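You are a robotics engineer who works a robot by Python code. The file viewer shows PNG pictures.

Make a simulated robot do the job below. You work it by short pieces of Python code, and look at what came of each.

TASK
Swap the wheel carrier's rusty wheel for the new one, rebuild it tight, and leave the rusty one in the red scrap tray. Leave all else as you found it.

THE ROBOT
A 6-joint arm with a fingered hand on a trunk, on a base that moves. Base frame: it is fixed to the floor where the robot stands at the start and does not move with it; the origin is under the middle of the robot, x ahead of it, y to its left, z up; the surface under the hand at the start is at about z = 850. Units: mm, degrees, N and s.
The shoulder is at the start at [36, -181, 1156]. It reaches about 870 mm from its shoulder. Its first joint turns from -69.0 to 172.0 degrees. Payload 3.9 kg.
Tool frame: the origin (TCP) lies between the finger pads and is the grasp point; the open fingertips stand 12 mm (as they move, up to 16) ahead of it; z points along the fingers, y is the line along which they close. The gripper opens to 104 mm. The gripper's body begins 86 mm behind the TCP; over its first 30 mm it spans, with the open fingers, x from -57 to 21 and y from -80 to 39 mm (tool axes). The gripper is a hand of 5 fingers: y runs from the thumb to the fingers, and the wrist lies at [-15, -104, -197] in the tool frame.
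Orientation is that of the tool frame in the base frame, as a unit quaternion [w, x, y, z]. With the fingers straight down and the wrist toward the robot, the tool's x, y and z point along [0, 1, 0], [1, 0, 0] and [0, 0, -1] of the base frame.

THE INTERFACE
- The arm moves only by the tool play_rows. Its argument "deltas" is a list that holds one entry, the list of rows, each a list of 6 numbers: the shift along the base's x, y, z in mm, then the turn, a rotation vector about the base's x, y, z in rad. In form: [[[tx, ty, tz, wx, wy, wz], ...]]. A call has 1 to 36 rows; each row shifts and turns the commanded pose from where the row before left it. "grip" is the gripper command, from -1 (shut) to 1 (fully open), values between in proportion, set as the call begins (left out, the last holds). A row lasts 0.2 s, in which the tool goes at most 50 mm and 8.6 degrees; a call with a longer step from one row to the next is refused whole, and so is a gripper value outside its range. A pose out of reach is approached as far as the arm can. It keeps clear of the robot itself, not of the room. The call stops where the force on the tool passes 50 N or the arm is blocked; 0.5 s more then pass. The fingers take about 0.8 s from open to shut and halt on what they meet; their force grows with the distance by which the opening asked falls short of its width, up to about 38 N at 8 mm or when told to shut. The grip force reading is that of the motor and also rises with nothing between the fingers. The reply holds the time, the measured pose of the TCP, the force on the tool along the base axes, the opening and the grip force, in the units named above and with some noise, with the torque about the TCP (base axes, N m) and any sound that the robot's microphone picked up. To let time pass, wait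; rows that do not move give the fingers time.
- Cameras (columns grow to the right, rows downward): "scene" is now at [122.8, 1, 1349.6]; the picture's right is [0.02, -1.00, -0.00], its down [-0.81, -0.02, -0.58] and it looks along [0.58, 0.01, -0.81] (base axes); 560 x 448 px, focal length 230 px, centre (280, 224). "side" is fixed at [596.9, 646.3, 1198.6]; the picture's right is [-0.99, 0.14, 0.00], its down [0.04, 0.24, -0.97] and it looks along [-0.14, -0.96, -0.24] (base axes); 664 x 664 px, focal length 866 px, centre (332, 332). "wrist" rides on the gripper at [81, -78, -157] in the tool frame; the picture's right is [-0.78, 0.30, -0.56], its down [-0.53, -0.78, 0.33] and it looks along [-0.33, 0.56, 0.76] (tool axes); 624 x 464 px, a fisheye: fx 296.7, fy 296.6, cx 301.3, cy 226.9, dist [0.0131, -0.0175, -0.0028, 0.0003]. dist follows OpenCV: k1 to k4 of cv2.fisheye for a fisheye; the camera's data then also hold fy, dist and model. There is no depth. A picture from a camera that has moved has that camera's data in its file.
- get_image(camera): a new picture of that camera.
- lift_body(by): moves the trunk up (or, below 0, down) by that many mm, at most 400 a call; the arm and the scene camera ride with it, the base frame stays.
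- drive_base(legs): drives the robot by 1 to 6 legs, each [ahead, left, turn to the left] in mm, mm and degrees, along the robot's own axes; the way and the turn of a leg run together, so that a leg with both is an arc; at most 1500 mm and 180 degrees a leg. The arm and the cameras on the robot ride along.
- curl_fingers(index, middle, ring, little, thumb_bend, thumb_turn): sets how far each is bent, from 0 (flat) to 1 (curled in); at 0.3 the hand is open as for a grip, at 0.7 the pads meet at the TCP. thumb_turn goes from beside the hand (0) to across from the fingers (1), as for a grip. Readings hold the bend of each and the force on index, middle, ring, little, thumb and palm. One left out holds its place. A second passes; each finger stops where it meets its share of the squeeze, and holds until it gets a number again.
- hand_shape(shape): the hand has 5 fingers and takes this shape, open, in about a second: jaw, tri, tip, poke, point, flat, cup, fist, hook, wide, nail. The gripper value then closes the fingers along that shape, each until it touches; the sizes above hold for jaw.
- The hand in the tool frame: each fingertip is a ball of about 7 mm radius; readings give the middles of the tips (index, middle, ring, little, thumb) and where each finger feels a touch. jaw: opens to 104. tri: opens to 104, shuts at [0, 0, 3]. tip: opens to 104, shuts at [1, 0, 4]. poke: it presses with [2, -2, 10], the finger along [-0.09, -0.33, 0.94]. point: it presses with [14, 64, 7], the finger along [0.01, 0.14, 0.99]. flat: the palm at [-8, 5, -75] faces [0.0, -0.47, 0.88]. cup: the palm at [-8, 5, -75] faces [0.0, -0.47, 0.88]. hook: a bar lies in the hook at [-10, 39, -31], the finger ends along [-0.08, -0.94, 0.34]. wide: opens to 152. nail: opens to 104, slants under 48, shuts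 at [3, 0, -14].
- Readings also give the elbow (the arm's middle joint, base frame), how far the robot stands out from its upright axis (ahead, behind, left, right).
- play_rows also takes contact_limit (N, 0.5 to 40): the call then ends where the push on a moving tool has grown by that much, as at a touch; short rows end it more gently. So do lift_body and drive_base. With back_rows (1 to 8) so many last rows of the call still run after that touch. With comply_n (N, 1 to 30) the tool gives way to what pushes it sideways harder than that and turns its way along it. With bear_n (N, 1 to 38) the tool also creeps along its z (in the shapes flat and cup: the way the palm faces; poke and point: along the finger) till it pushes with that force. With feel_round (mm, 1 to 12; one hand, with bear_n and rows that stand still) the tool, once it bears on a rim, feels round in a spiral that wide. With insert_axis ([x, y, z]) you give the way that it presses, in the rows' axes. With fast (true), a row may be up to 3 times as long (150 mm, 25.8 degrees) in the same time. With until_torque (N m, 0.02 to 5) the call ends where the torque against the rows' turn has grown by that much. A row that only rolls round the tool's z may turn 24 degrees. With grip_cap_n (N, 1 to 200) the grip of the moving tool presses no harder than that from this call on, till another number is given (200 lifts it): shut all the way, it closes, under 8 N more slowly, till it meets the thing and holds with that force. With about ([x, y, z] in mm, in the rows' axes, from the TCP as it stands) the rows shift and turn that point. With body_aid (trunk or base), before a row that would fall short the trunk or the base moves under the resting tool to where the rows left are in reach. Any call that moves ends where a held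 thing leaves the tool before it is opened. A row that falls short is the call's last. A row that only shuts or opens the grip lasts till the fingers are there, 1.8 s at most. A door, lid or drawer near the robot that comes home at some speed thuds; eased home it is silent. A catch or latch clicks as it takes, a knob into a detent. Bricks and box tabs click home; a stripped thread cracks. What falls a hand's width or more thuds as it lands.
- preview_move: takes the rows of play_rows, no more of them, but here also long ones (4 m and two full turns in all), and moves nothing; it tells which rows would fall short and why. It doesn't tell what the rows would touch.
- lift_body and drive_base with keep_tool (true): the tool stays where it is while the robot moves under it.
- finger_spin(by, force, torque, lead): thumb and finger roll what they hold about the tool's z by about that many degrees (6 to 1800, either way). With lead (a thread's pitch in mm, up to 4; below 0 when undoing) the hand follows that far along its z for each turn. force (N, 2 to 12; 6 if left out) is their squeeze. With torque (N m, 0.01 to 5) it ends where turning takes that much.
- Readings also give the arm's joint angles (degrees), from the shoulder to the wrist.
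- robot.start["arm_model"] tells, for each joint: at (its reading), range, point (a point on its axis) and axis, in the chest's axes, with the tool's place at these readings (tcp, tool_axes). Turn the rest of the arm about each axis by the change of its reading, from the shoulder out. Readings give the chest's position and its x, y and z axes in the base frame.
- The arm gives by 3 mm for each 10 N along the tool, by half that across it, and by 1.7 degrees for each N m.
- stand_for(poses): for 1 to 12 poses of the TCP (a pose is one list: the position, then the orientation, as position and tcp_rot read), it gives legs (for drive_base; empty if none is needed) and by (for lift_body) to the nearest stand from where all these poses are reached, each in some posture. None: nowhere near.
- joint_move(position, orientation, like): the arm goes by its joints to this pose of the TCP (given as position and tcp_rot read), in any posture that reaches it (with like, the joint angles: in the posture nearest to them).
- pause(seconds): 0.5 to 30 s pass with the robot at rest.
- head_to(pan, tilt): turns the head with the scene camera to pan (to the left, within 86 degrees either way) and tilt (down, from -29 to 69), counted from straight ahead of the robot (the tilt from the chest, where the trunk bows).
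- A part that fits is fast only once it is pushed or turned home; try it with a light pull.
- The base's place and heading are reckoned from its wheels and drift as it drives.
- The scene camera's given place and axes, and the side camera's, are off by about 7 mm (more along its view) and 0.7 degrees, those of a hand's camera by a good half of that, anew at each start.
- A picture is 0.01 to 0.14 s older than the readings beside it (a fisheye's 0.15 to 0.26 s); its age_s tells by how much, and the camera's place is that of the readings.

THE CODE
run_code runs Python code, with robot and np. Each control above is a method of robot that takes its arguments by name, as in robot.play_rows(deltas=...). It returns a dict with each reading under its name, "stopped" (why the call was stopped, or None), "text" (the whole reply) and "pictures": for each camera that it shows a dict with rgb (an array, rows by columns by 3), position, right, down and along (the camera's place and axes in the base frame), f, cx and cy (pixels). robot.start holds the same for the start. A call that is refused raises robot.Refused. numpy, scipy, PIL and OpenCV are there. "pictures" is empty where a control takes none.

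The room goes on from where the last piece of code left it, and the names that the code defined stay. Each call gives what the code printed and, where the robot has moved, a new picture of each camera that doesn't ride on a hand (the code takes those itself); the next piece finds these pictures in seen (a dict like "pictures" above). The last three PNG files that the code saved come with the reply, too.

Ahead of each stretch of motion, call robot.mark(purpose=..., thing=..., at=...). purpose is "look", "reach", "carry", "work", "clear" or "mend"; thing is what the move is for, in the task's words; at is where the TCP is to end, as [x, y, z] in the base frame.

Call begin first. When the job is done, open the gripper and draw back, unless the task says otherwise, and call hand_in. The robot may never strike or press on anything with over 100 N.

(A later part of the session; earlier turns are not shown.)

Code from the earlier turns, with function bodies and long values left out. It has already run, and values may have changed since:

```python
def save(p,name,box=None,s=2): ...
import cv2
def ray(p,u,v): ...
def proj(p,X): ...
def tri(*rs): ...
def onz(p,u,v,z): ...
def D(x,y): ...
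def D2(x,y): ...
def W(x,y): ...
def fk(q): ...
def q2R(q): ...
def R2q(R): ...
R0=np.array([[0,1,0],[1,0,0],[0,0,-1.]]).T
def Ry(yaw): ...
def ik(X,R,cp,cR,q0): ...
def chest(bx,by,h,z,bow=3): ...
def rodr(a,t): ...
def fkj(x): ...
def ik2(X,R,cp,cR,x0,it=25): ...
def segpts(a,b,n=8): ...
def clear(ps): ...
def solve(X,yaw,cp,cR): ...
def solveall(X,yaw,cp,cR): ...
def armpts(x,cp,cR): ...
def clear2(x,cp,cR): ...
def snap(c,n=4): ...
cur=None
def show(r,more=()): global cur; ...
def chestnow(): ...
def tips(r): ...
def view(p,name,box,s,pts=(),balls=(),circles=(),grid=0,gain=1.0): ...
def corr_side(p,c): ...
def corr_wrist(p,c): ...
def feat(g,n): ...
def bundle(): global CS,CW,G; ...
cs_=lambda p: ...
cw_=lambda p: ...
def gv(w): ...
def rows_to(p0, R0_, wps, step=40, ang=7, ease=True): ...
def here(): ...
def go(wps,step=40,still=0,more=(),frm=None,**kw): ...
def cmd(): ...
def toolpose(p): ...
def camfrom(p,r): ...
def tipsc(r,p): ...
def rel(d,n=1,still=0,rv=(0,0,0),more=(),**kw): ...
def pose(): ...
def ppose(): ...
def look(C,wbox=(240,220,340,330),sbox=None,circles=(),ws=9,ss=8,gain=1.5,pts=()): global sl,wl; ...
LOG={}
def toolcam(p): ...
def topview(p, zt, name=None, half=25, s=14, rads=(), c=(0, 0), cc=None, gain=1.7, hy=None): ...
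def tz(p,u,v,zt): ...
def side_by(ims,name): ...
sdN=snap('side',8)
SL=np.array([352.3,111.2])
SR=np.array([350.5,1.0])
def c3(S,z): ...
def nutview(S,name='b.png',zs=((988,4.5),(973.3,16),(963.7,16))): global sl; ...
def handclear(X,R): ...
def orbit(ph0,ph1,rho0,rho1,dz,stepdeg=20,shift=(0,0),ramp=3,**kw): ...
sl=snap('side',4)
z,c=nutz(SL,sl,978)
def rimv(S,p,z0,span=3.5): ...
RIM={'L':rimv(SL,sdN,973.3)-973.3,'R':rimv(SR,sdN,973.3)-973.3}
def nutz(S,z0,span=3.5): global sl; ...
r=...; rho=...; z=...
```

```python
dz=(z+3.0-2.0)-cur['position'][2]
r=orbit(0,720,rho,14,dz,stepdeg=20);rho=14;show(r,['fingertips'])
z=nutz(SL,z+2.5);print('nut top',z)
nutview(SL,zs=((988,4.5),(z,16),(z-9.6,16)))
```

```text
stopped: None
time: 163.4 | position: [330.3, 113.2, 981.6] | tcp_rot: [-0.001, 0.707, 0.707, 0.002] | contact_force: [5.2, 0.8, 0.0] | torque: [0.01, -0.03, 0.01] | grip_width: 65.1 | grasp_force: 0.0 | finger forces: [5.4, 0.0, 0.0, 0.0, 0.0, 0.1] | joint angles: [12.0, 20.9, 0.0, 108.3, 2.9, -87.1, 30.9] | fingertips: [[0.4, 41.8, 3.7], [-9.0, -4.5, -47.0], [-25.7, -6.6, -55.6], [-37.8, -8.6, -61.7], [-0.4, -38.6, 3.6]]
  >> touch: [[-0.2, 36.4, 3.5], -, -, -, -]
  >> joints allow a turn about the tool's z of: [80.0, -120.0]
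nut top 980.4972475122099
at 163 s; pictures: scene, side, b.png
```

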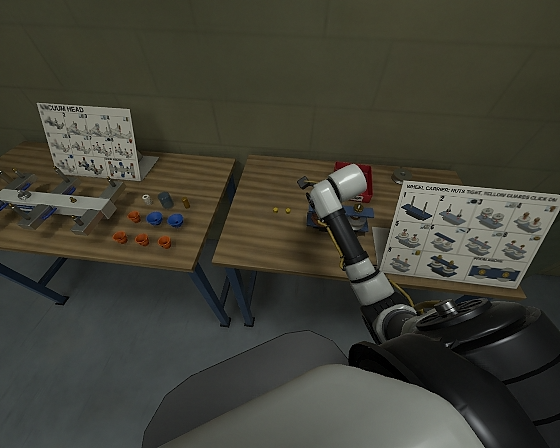

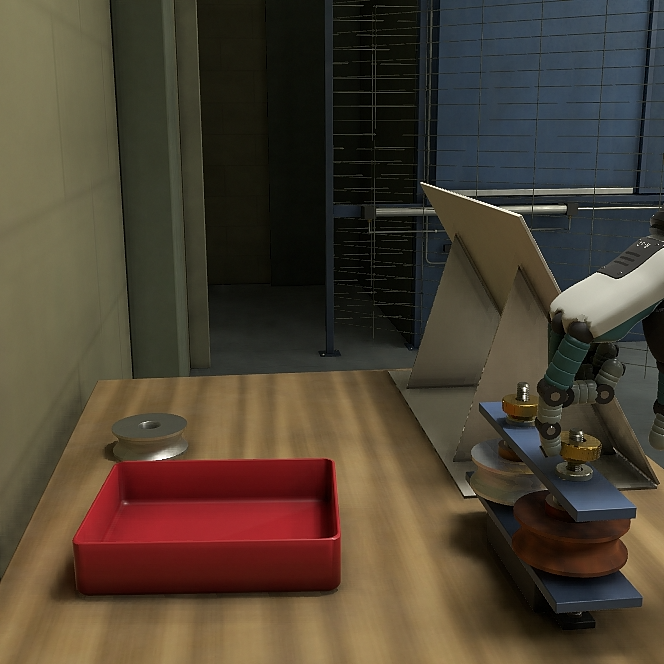

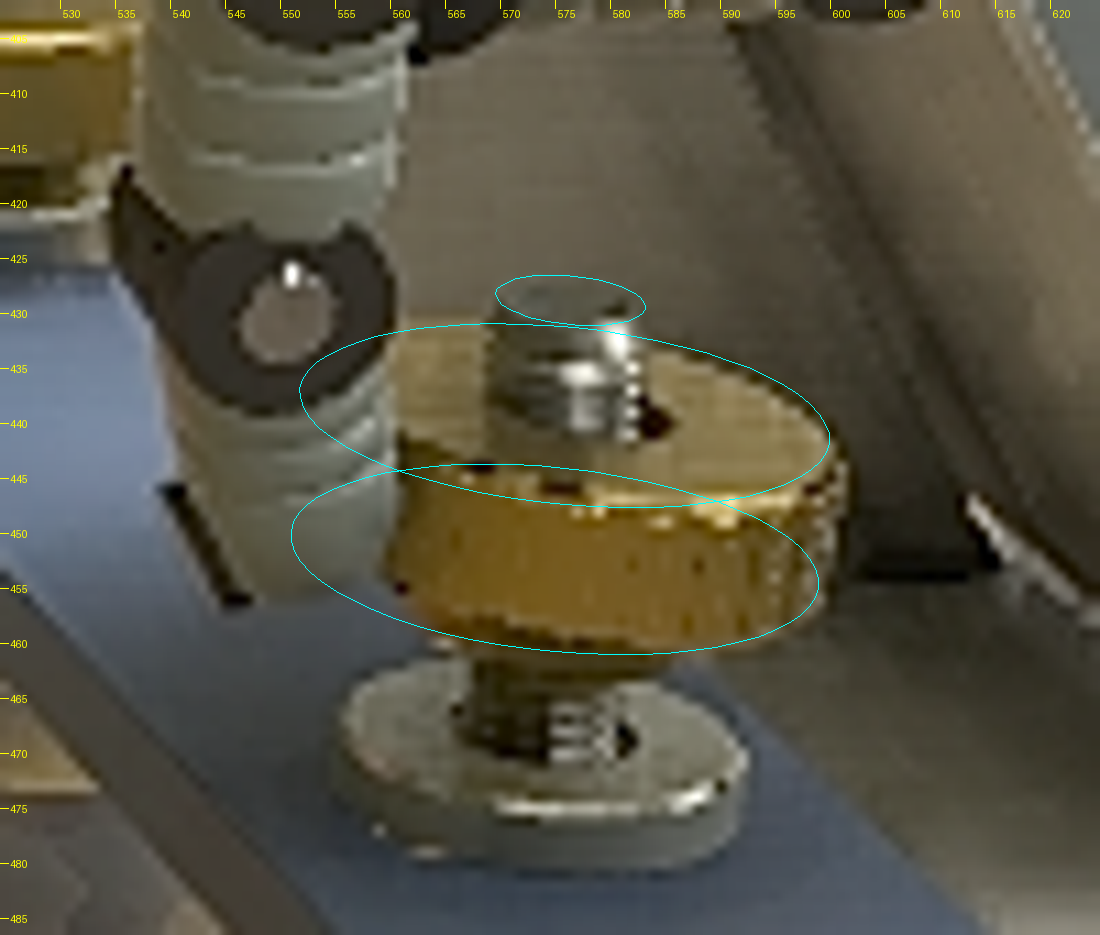

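```python
robot.mark(purpose='reach',thing='nut over the rusty wheel',at=[352.6,111,979])
r=robot.play_rows(deltas=[[[10,0,-0.8,0,0,0],[10,0,-0.8,0,0,0],[4.3,0,0,0,0,0]]+[[0.]*6]*2]);show(r,['fingertips'])
z=nutz(SL,980);print(z)
nutview(SL,zs=((988,4.5),(z,16),(z-9.6,16)))
wl=snap('wrist',3);topview(wl,r['position'][2]-z,'a.png',rads=[16],s=14)
```

```text
stopped: None
time: 164.6 | position: [353.0, 111.4, 980.5] | tcp_rot: [-0.001, 0.707, 0.707, 0.0] | contact_force: [0.3, -0.4, 0.0] | torque: [-0.06, 0.01, 0.0] | grip_width: 59.2 | grasp_force: 0.0 | finger forces: [0.0, 0.0, 0.1, 0.1, 0.0, 0.1] | joint angles: [15.4, 21.3, 0.0, 102.8, 3.7, -85.2, 29.6] | fingertips: [[-0.4, 37.3, 4.1], [-9.0, -4.5, -47.0], [-25.7, -6.6, -55.6], [-37.8, -8.6, -61.7], [-0.4, -38.6, 3.6]]
  >> mean force: [-0.17, -0.38, -0.12]
  >> joints allow a turn about the tool's z of: [90.0, -120.0]
979.6278054294839
at 165 s; pictures: scene, side, b.png, a.png
```

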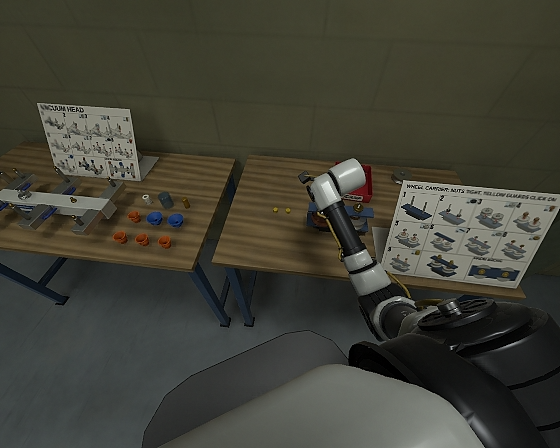

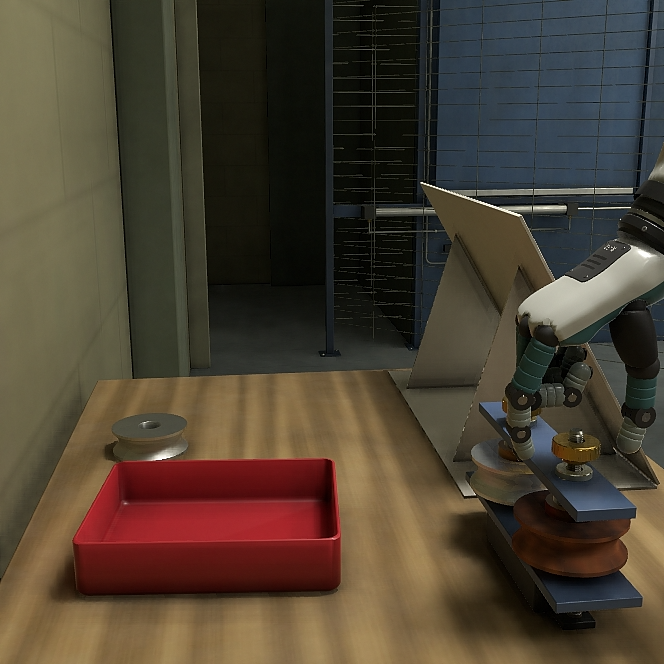

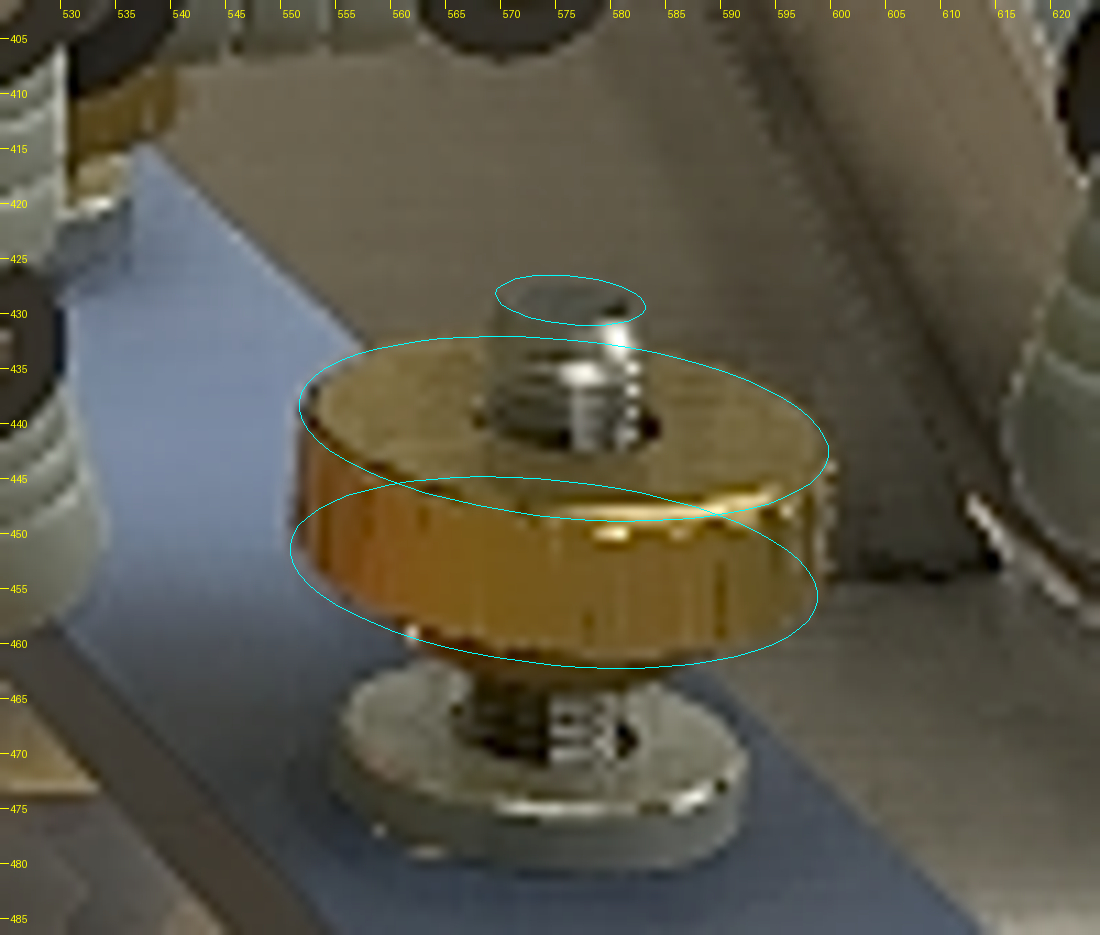

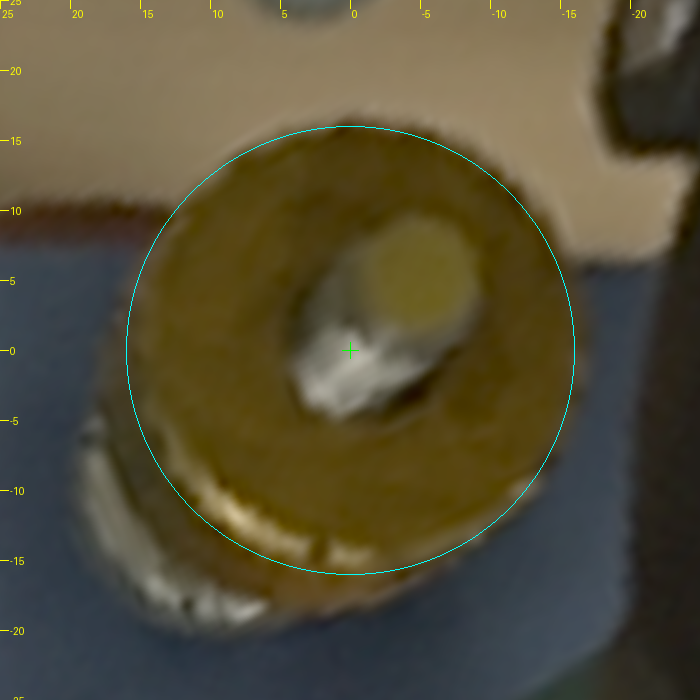

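```python
r=robot.play_rows(deltas=[[[0,-0.3,-1.2,0,0,0]]],grip=gv(42));show(r)
r=rel((0,0,0),grip=-1,grip_cap_n=6,more=['fingertips'])
robot.mark(purpose='work',thing='nut over the rusty wheel',at=[352.6,111,1008])
r=rel((0,0,12),n=6,contact_limit=4,more=['fingertips'])
nutview(SL,zs=((988,4.5),))
wl=snap('wrist',3);topview(wl,-1.5,'a.png',rads=[16],s=14)
```

```text
stopped: None
time: 165.3 | position: [352.9, 110.4, 978.7] | tcp_rot: [-0.001, 0.707, 0.707, 0.001] | contact_force: [-0.1, -0.2, 0.1] | torque: [-0.01, -0.01, 0.01] | grip_width: 47.8 | grasp_force: 2.1 | finger forces: [0.1, 0.1, 0.0, 0.0, 0.0, 0.0] | joint angles: [15.2, 21.4, 0.0, 102.7, 3.7, -84.9, 29.6]
  >> joints allow a turn about the tool's z of: [90.0, -120.0]
stopped: None
time: 167.1 | position: [353.0, 110.5, 978.5] | tcp_rot: [-0.001, 0.707, 0.707, 0.001] | contact_force: [0.8, -0.1, 0.3] | torque: [-0.04, -0.04, 0.01] | grip_width: 25.7 | grasp_force: 6.2 | finger forces: [5.5, 0.0, 0.0, 0.1, 5.2, 0.0] | joint angles: [15.2, 21.4, 0.0, 102.7, 3.7, -84.9, 29.6] | fingertips: [[-0.3, 19.2, 3.4], [-7.7, -3.9, -53.3], [-25.2, -6.6, -61.0], [-34.6, -7.7, -66.7], [-0.4, -21.3, 3.4]]
  >> mean force: [0.12, 0.11, 0.06]
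  >> touch: [[-1.1, 14.1, 4.4], -, -, -, [1.1, -15.6, 2.9]]
  >> joints allow a turn about the tool's z of: [90.0, -120.0]
stopped: None
time: 169.0 | position: [350.9, 111.2, 991.7] | tcp_rot: [-0.001, 0.707, 0.707, 0.001] | contact_force: [0.0, 1.1, -0.3] | torque: [0.03, -0.05, 0.03] | grip_width: 25.5 | grasp_force: 6.3 | finger forces: [5.4, 0.0, 0.0, 0.1, 5.3, 0.1] | joint angles: [16.2, 21.8, 0.0, 103.9, 4.2, -87.0, 29.5] | fingertips: [[-0.3, 19.2, 3.4], [-8.2, -1.2, -59.3], [-24.3, -4.9, -65.7], [-37.3, -6.2, -71.0], [-0.4, -21.3, 3.4]]
  >> touch: [[-1.4, 14.4, 4.9], -, -, -, [0.9, -15.0, 3.1]]
  >> joints allow a turn about the tool's z of: [80.0, -120.0]
at 169 s; pictures: scene, side, b.png, a.png
```

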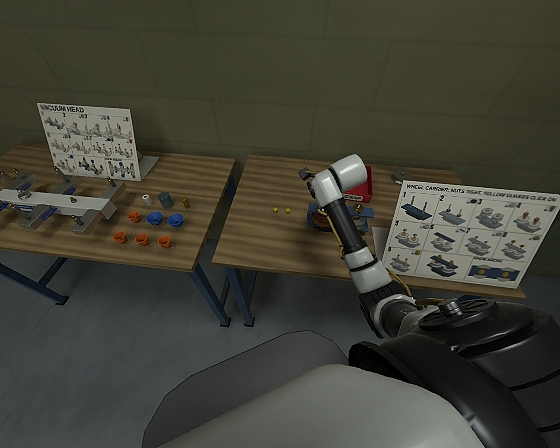

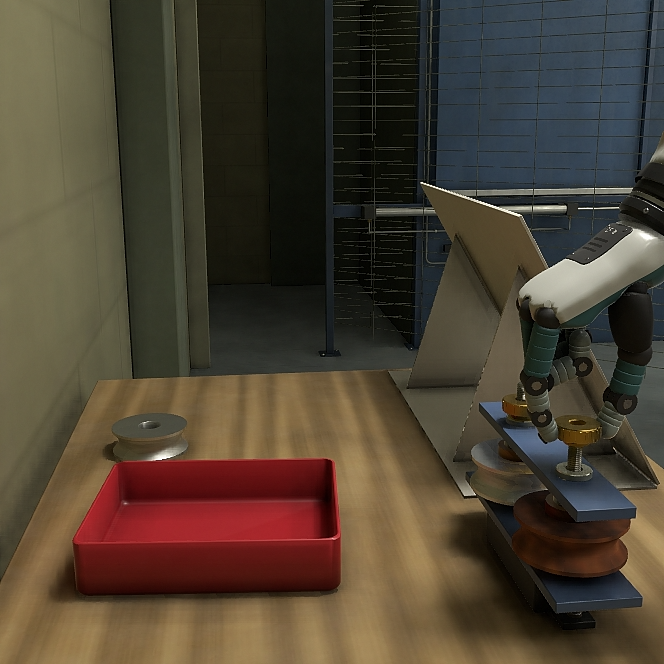

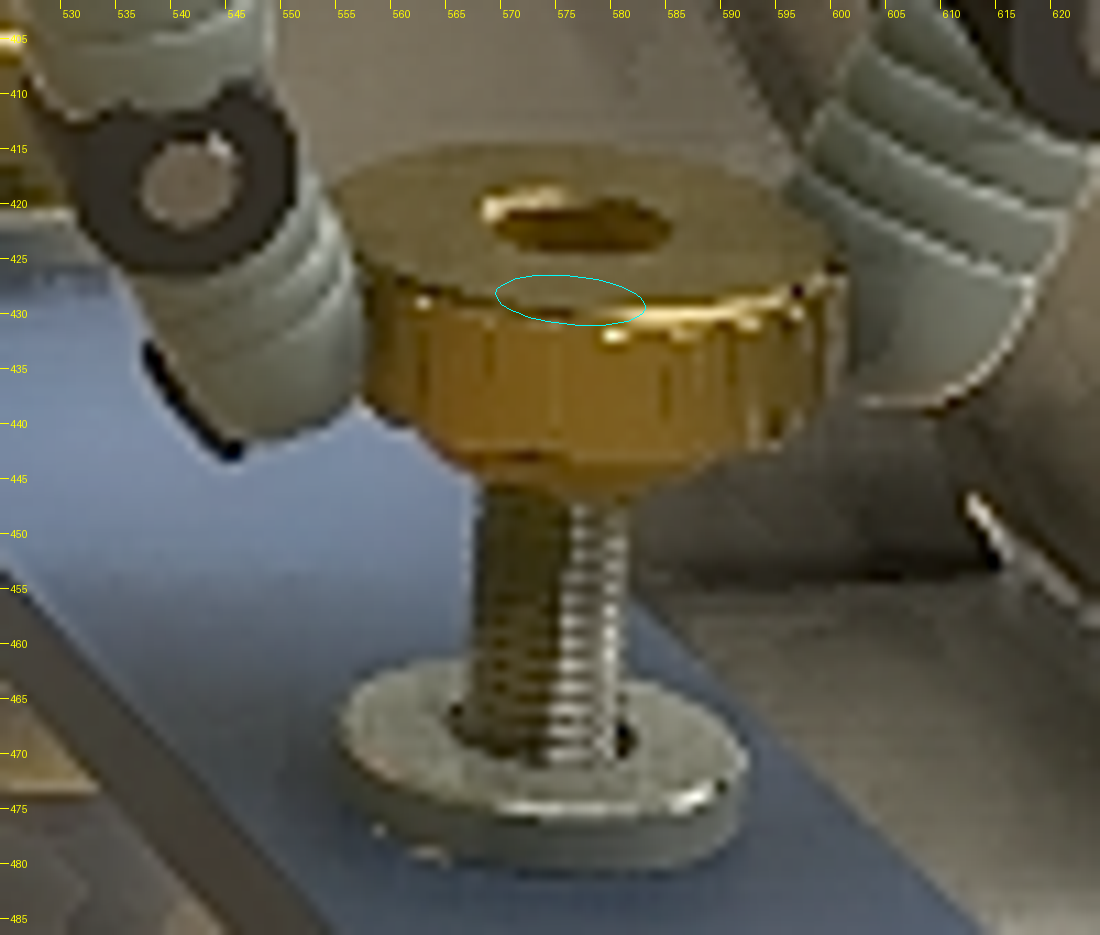

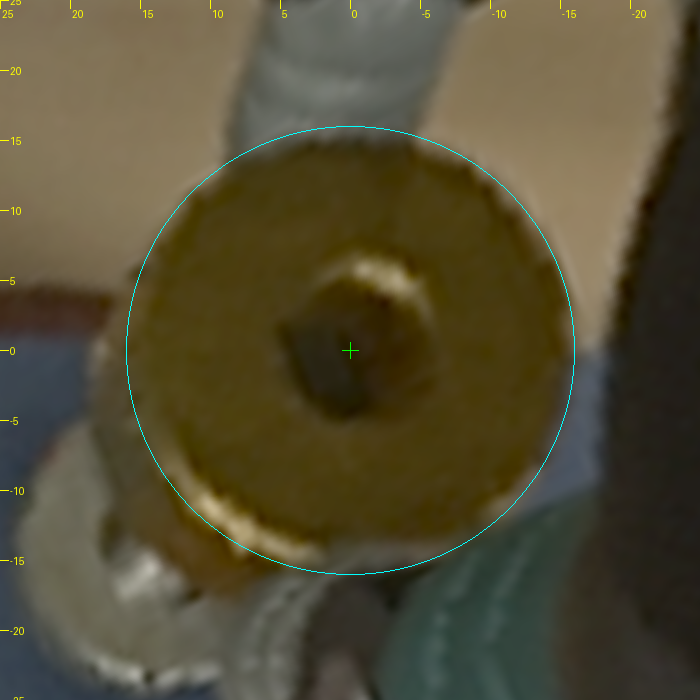

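```python
robot.mark(purpose='carry',thing='nut (left)',at=[335,332,865])
p=np.array(cur['position'])
r=go([(p+[0.8,0,8],None,4),(p+[0.8,0,22],None,7),((350,150,1022),R0,22),((342,240,1000),R0,38),((336,320,935),R0,38),((335,332,890),R0,25),((335,332,872),R0,10)])
r=rel((0,0,-12),n=7,contact_limit=2.0,more=['fingertips'])
wl=snap('wrist',3);topview(wl,-1.5,'a.png',rads=[16],s=14)
```

```text
stopped: None
time: 172.7 | position: [337.7, 332.0, 871.1] | tcp_rot: [0.002, 0.707, 0.707, -0.002] | contact_force: [-0.1, -0.3, -1.4] | torque: [0.05, -0.03, -0.01] | grip_width: 25.5 | grasp_force: 5.5 | finger forces: [5.1, 0.1, 0.0, 0.0, 5.1, 0.0] | joint angles: [26.9, -11.1, 0.0, 65.9, -31.9, -62.6, 37.6]
  >> touch: [[-0.6, 14.7, 4.2], -, -, -, [1.1, -14.7, 2.8]]
  >> joints allow a turn about the tool's z of: [60.0, -100.0]
stopped: stopped in row 7: the force on the tool changed by as much as was asked; the commanded pose now lies on the row's line, as far along as the tool got
time: 174.7 | position: [335.4, 331.8, 862.6] | tcp_rot: [0.002, 0.707, 0.707, -0.002] | contact_force: [-0.8, -0.9, 1.1] | torque: [-0.02, -0.02, -0.03] | grip_width: 24.8 | grasp_force: 6.1 | finger forces: [6.0, 0.0, 0.0, 0.1, 5.8, 0.0] | joint angles: [27.0, -10.9, 0.0, 64.1, -32.2, -61.2, 38.6] | fingertips: [[-0.3, 19.2, 3.4], [-8.2, -1.2, -59.3], [-24.3, -4.9, -65.7], [-36.4, -5.1, -71.5], [-0.4, -21.3, 3.4]]
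  >> touch: [[0.5, 14.0, 4.0], -, -, -, [0.1, -14.5, 3.9]]
  >> joints allow a turn about the tool's z of: [60.0, -100.0]
  >> stopped in row 7: the force on the tool changed by as much as was asked; the commanded pose now lies on the row's line, as far along as the tool got
at 175 s; pictures: scene, side, a.png
```

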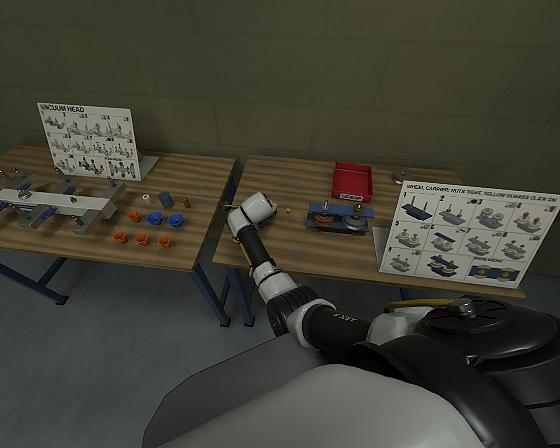

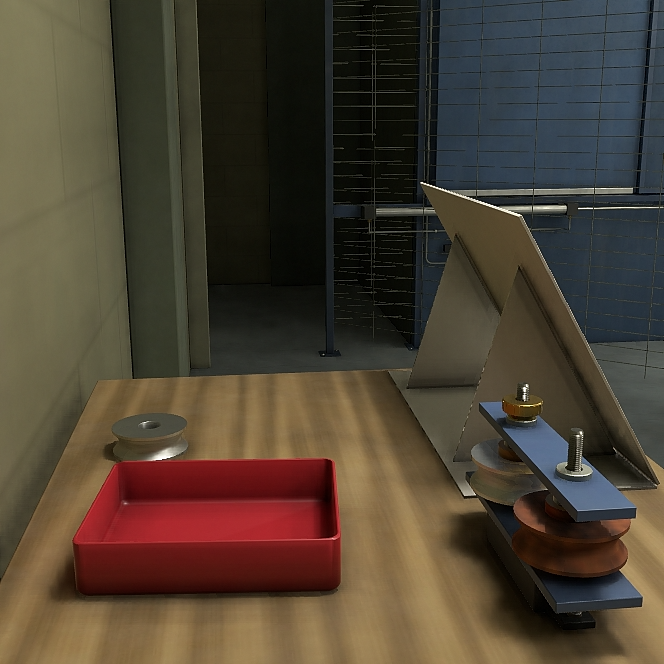

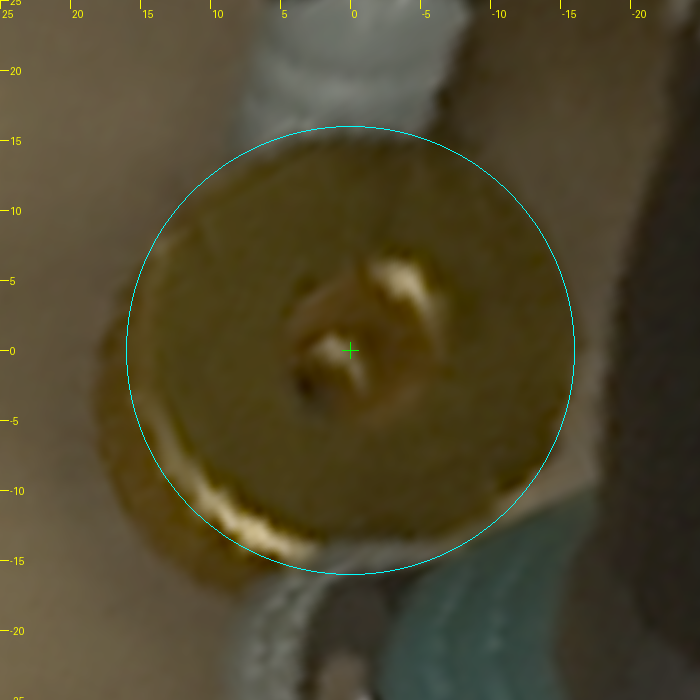

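```python
cp,cR=chestnow()
for yw in (-15,-25,-35):
    R=Ry(yw);print(yw,min(handclear(np.array([SR[0],SR[1],972])-38*R[:,1]+17*np.array([np.cos(t),np.sin(t),0]),R)[0] for t in np.linspace(0,6.28,12)))
robot.mark(purpose='clear',thing='nut (left)',at=[335,332,890])
r=rel((0,0,0),still=1,grip=gv(46))
wl=snap('wrist',3);LOG['nL']=dict(pos=np.array(r['position']),w=wl)
c_=topview(wl,-3.5,rads=[16],s=10)
robot.mark(purpose='reach',thing='nut over the good wheel',at=[350.5,1,972])
p=np.array(cur['position'])
r=go([(p+[0,0,25],R0,13),((342,315,945),Ry(-3),35),((352,235,1005),Ry(-15),40),((355,110,1020),Ry(-42),42),((351,15,1014),Ry(-66),35),((350.5,1,1003),Ry(-70),10)],still=3)
wl=snap('wrist',3);side_by([c_,topview(wl,r['position'][2]-973.3,rads=[16],s=14)],'a.png')
```

```text
-15 14
-25 16
-35 17
stopped: None
time: 176.5 | position: [337.7, 331.5, 863.2] | tcp_rot: [0.002, 0.707, 0.707, -0.002] | contact_force: [0.1, 0.3, 0.2] | torque: [0.03, 0.02, -0.01] | grip_width: 45.0 | grasp_force: 0.0 | finger forces: [0.0, 0.0, 0.1, 0.0, 0.0, 0.0] | joint angles: [26.8, -11.0, 0.0, 64.5, -32.1, -61.3, 38.5]
  >> mean force: [-0.04, 0.0, 0.17]
  >> joints allow a turn about the tool's z of: [60.0, -100.0]
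stopped: None
time: 180.6 | position: [349.2, 2.0, 1003.7] | tcp_rot: [-0.001, 0.985, 0.174, -0.001] | contact_force: [-0.3, -0.8, -0.1] | torque: [0.0, -0.01, -0.02] | grip_width: 45.0 | grasp_force: 0.0 | finger forces: [0.0, 0.0, 0.1, 0.0, 0.0, 0.1] | joint angles: [25.9, 22.5, 0.0, 86.7, -18.3, -112.2, 81.1]
  >> mean force: [-0.25, -0.21, -0.02]
  >> joints allow a turn about the tool's z of: [10.0, -180.0]
at 181 s; pictures: scene, side, a.png
```

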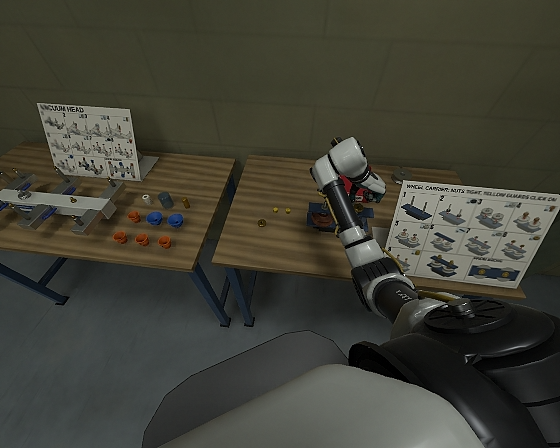

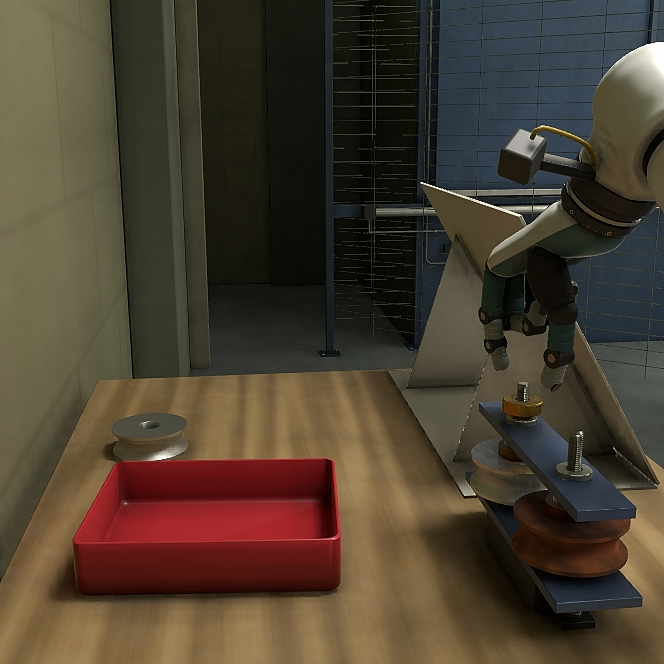

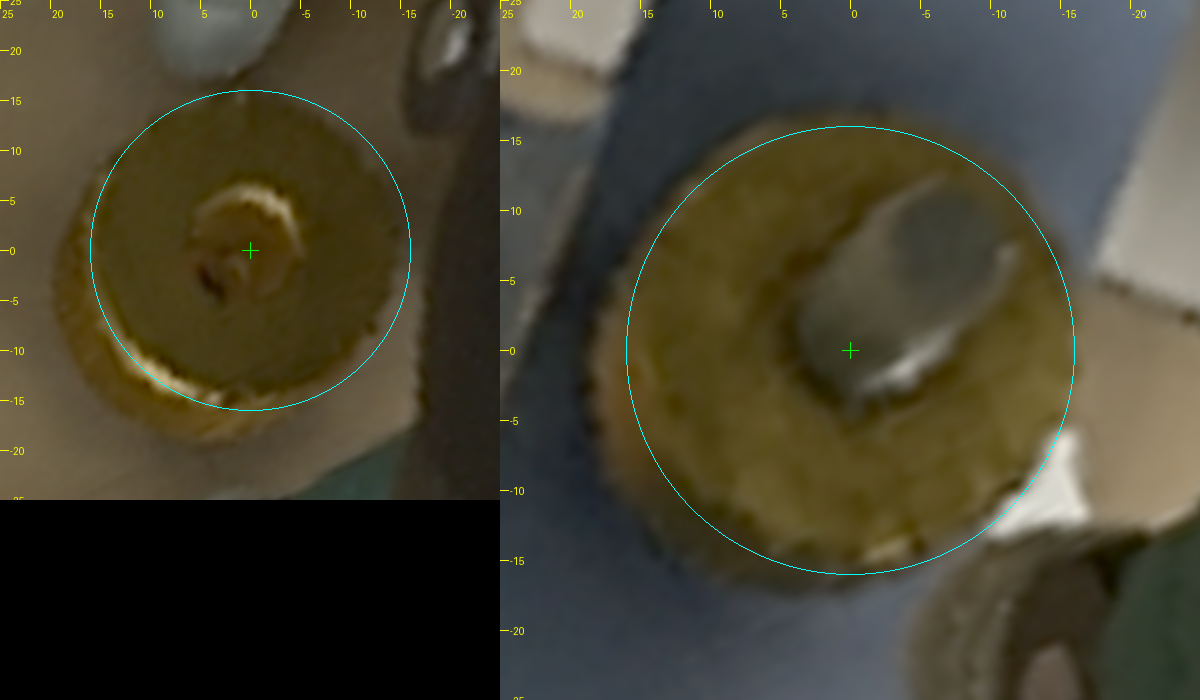

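```python
r=robot.play_rows(deltas=[[[0.4,-0.8,-14,0,0,0],[0,0,-12,0,0,0],[0,0,-5.5,0,0,0]]+[[0.]*6]*1],grip=gv(41));show(r)
r=rel((0,0,0),grip=-1,grip_cap_n=7,more=['fingertips'])
wl=snap('wrist',3);topview(wl,r['position'][2]-973.3,'c.png',rads=[16],s=14)
robot.mark(purpose='work',thing='nut over the good wheel',at=[350.5,1,972])
r=robot.play_rows(deltas=[[[0.]*6]+[[0,0,0,0,0,float(np.radians(3))]]*4],grip=-1,grip_cap_n=12);show(r,['fingertips'])
wl=snap('wrist',3);topview(wl,r['position'][2]-973.3,'a.png',rads=[16],s=14)
nutview(SR)
```

```text
stopped: None
time: 181.5 | position: [350.3, 1.6, 971.4] | tcp_rot: [-0.001, 0.985, 0.174, -0.001] | contact_force: [-0.4, -0.8, 0.0] | torque: [0.01, 0.01, -0.01] | grip_width: 41.2 | grasp_force: 0.1 | finger forces: [0.0, 0.1, 0.0, 0.0, 0.1, 0.0] | joint angles: [23.8, 21.6, 0.0, 83.9, -18.3, -107.9, 83.5]
  >> joints allow a turn about the tool's z of: [20.0, -190.0]
stopped: None
time: 183.1 | position: [350.4, 1.4, 971.7] | tcp_rot: [0.0, 0.985, 0.174, -0.001] | contact_force: [1.1, 0.0, 0.4] | torque: [-0.02, 0.01, 0.02] | grip_width: 22.5 | grasp_force: 7.0 | finger forces: [6.8, 0.0, 0.1, 0.0, 5.9, 0.0] | joint angles: [23.8, 21.6, 0.0, 84.0, -18.4, -107.9, 83.5] | fingertips: [[0.1, 19.5, 3.8], [-7.9, -4.9, -52.9], [-24.8, -6.9, -60.1], [-35.1, -6.9, -66.4], [0.4, -21.6, 3.3]]
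  >> mean force: [0.26, -0.24, -0.13]
  >> touch: [[0.3, 14.5, 3.8], -, -, -, [-1.1, -14.9, 2.2]]
  >> joints allow a turn about the tool's z of: [20.0, -190.0]
stopped: None
time: 184.4 | position: [348.9, 1.0, 970.8] | tcp_rot: [0.0, 0.962, 0.274, 0.0] | contact_force: [0.4, 2.4, 0.0] | torque: [-0.02, -0.01, -0.04] | grip_width: 22.4 | grasp_force: 12.2 | finger forces: [11.0, 0.0, 0.0, 0.0, 12.9, 0.1] | joint angles: [19.5, 23.9, 0.0, 89.7, -14.4, -103.2, 75.4] | fingertips: [[-0.3, 18.9, 3.8], [-8.7, -2.3, -58.9], [-25.3, -5.2, -65.4], [-36.6, -5.9, -70.5], [0.7, -20.3, 3.1]]
  >> touch: [[0.8, 15.5, 4.5], -, -, -, [0.5, -14.6, 2.6]]
  >> joints allow a turn about the tool's z of: [30.0, -180.0]
at 184 s; pictures: scene, side, c.png, a.png, b.png
```

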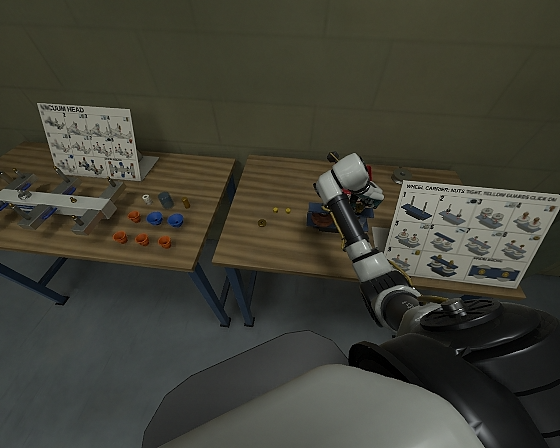

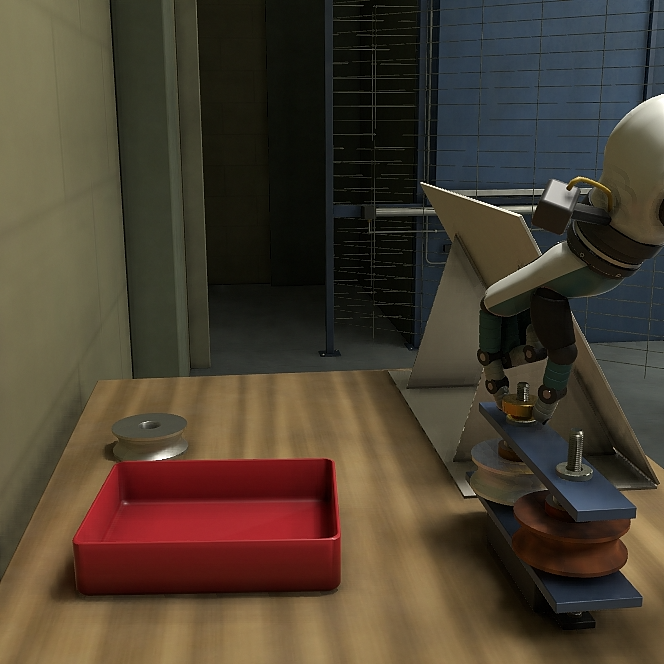

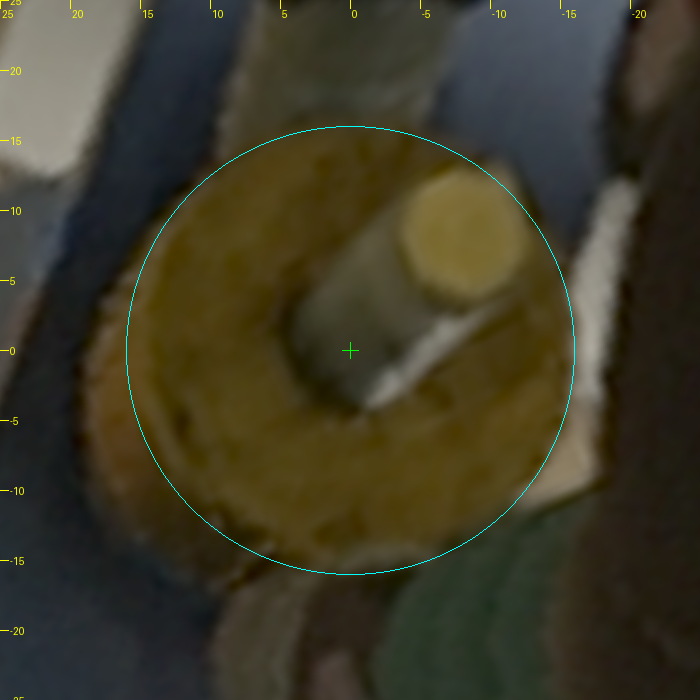

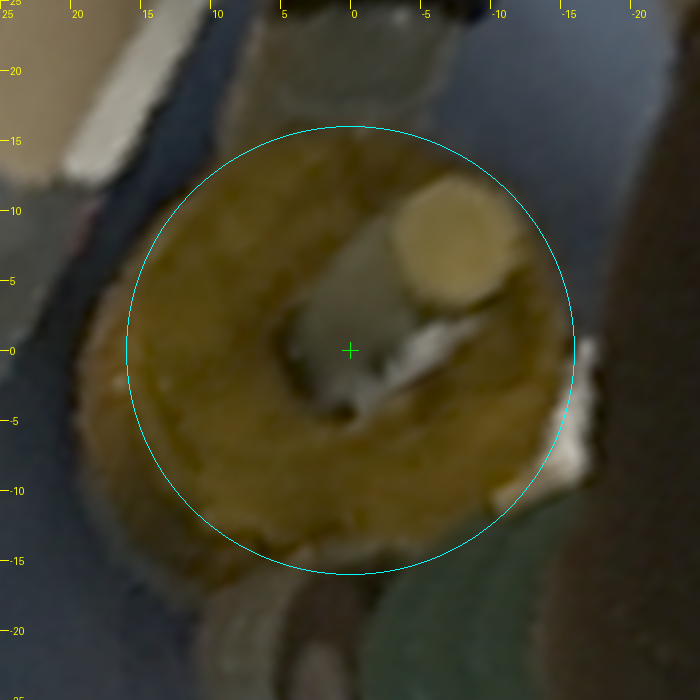

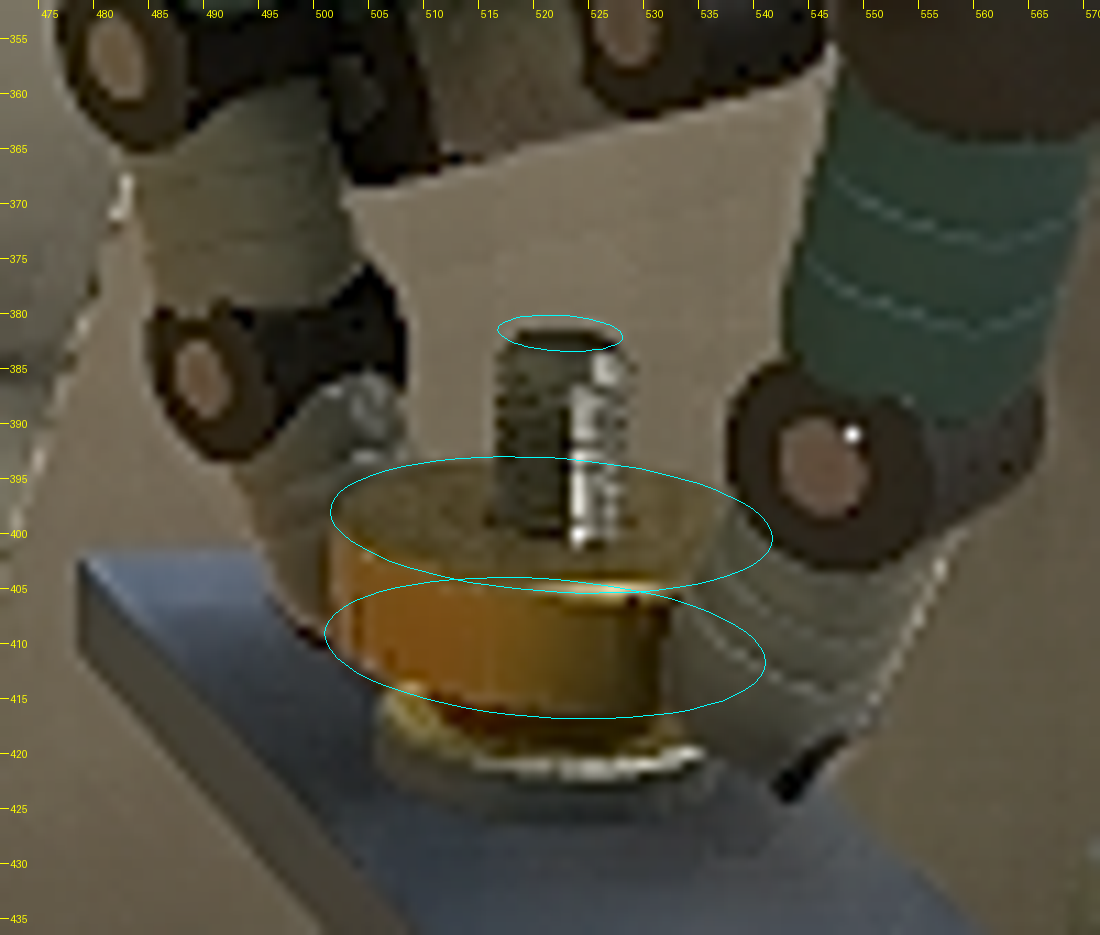

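```python
r=robot.play_rows(deltas=[[[0,0,0.03,0,0,float(np.radians(7.6))]]*5]);show(r)
r=robot.play_rows(deltas=[[[0.]*6]*4],grip=gv(62));show(r,['fingertips'])
z=nutz(SR,973.6);print(z)
wl=snap('wrist',3);topview(wl,r['position'][2]-973.5,'a.png',rads=[16],s=14)
nutview(SR)
```

```text
stopped: None
time: 185.8 | position: [350.2, 1.4, 971.5] | tcp_rot: [0.0, 0.819, 0.574, -0.002] | contact_force: [0.8, 0.4, 1.0] | torque: [0.01, 0.01, -0.03] | grip_width: 22.6 | grasp_force: 12.2 | finger forces: [12.7, 0.1, 0.0, 0.0, 12.0, 0.0] | joint angles: [6.1, 37.1, 0.0, 103.5, 8.1, -85.1, 53.4]
  >> touch: [[-0.1, 14.6, 3.7], -, -, -, [1.0, -15.5, 3.7]]
  >> joints allow a turn about the tool's z of: [70.0, -140.0]
stopped: None
time: 188.5 | position: [349.5, 1.6, 969.9] | tcp_rot: [-0.001, 0.82, 0.572, -0.001] | contact_force: [0.0, -0.1, -0.1] | torque: [0.01, -0.01, 0.02] | grip_width: 62.4 | grasp_force: 0.0 | finger forces: [0.0, 0.1, 0.0, 0.1, 0.0, 0.0] | joint angles: [6.2, 36.9, 0.0, 103.1, 8.0, -84.9, 53.5] | fingertips: [[0.0, 38.2, 3.6], [-8.3, -4.6, -47.2], [-24.3, -7.7, -55.4], [-35.9, -7.1, -62.3], [0.7, -40.5, 2.5]]
  >> mean force: [0.3, 0.13, 0.2]
  >> joints allow a turn about the tool's z of: [70.0, -140.0]
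973.3680816088423
at 189 s; pictures: scene, side, a.png, b.png
```

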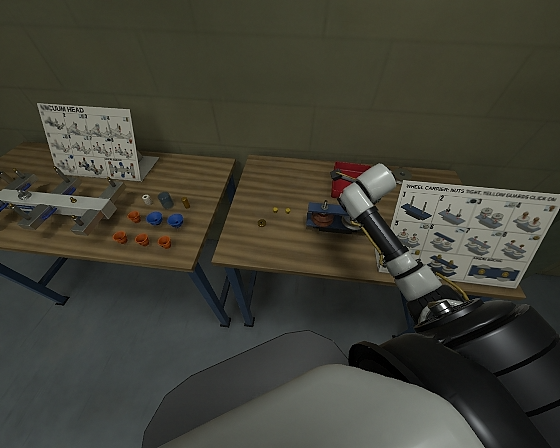

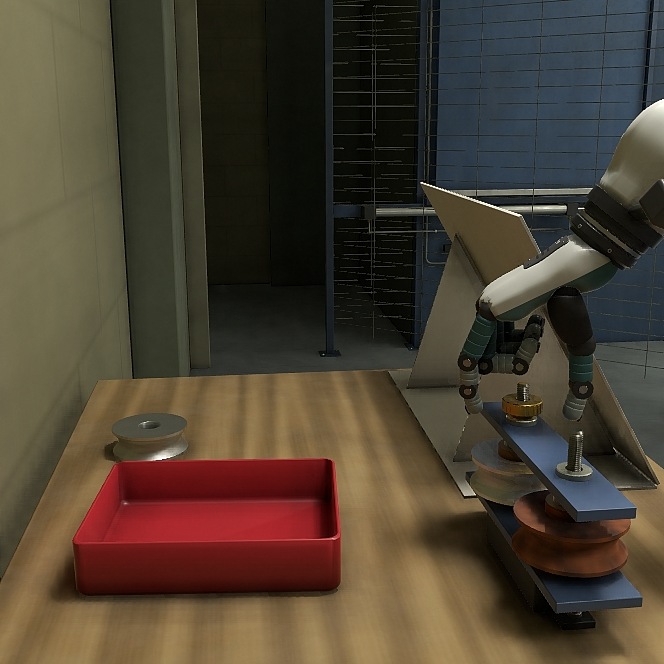

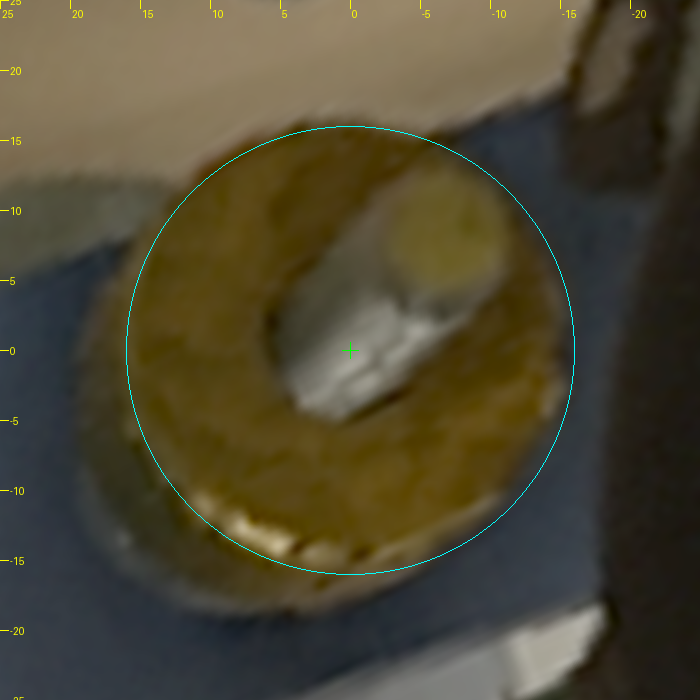

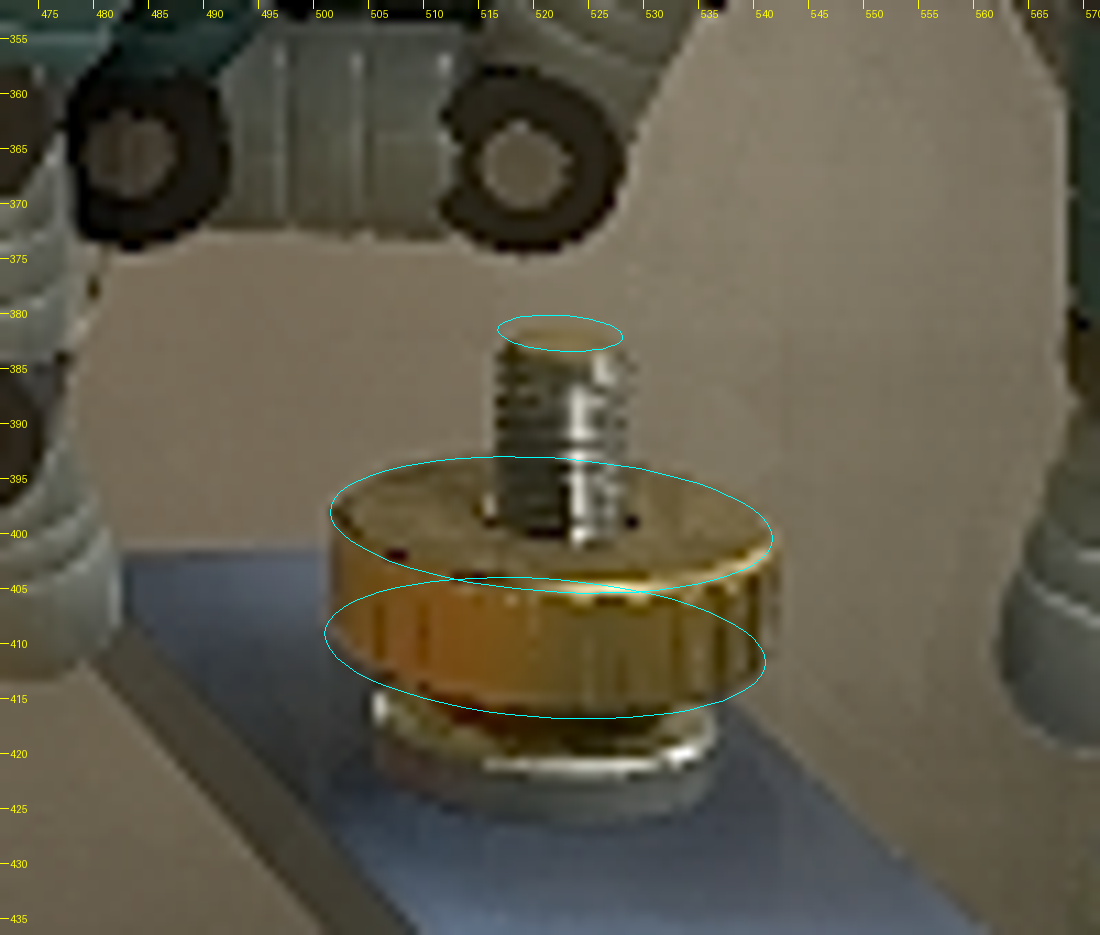

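```python
R=Ry(-20);ty=R[:,1];tx=R[:,0]
d=-17.8*ty+0.4*tx+[0,0,2.0]
r=robot.play_rows(deltas=[[list(map(float,np.r_[d*f,0,0,0])) for f in (.45,.35,.2)]]);show(r)
r=orbit(-20,700,19.8,16.3,3.0,shift=tuple(-1.2*ty[:2]));show(r,['fingertips'])
z=nutz(SR,976);print('nut top',z)
nutview(SR,zs=((988,4.5),(z,16),(z-9.6,16)))
```

```text
stopped: None
time: 189.6 | position: [333.1, 7.7, 973.4] | tcp_rot: [0.0, 0.82, 0.572, 0.0] | contact_force: [1.0, -0.1, 0.5] | torque: [-0.02, -0.06, -0.02] | grip_width: 63.6 | grasp_force: 0.0 | finger forces: [0.5, 0.0, 0.0, 0.0, 0.0, 0.1] | joint angles: [3.7, 36.8, 0.0, 107.3, 7.4, -86.9, 55.2]
  >> touch: [[0.9, 33.4, 4.2], -, -, -, -]
  >> joints allow a turn about the tool's z of: [60.0, -140.0]
stopped: None
time: 197.4 | position: [330.7, 7.7, 977.2] | tcp_rot: [-0.001, 0.82, 0.572, 0.001] | contact_force: [1.4, -3.2, 0.8] | torque: [-0.04, -0.02, -0.07] | grip_width: 65.7 | grasp_force: 0.1 | finger forces: [3.5, 0.1, 0.0, 0.0, 0.0, 0.0] | joint angles: [3.2, 37.4, 0.0, 108.6, 7.8, -87.6, 55.8] | fingertips: [[-0.4, 40.7, 3.4], [-8.3, -4.6, -47.2], [-24.3, -7.7, -55.4], [-35.9, -7.1, -62.3], [0.1, -39.0, 3.2]]
  >> touch: [[2.0, 36.6, 4.2], -, -, -, -]
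  >> joints allow a turn about the tool's z of: [60.0, -140.0]
nut top 974.8747834648885
at 197 s; pictures: scene, side, b.png
```

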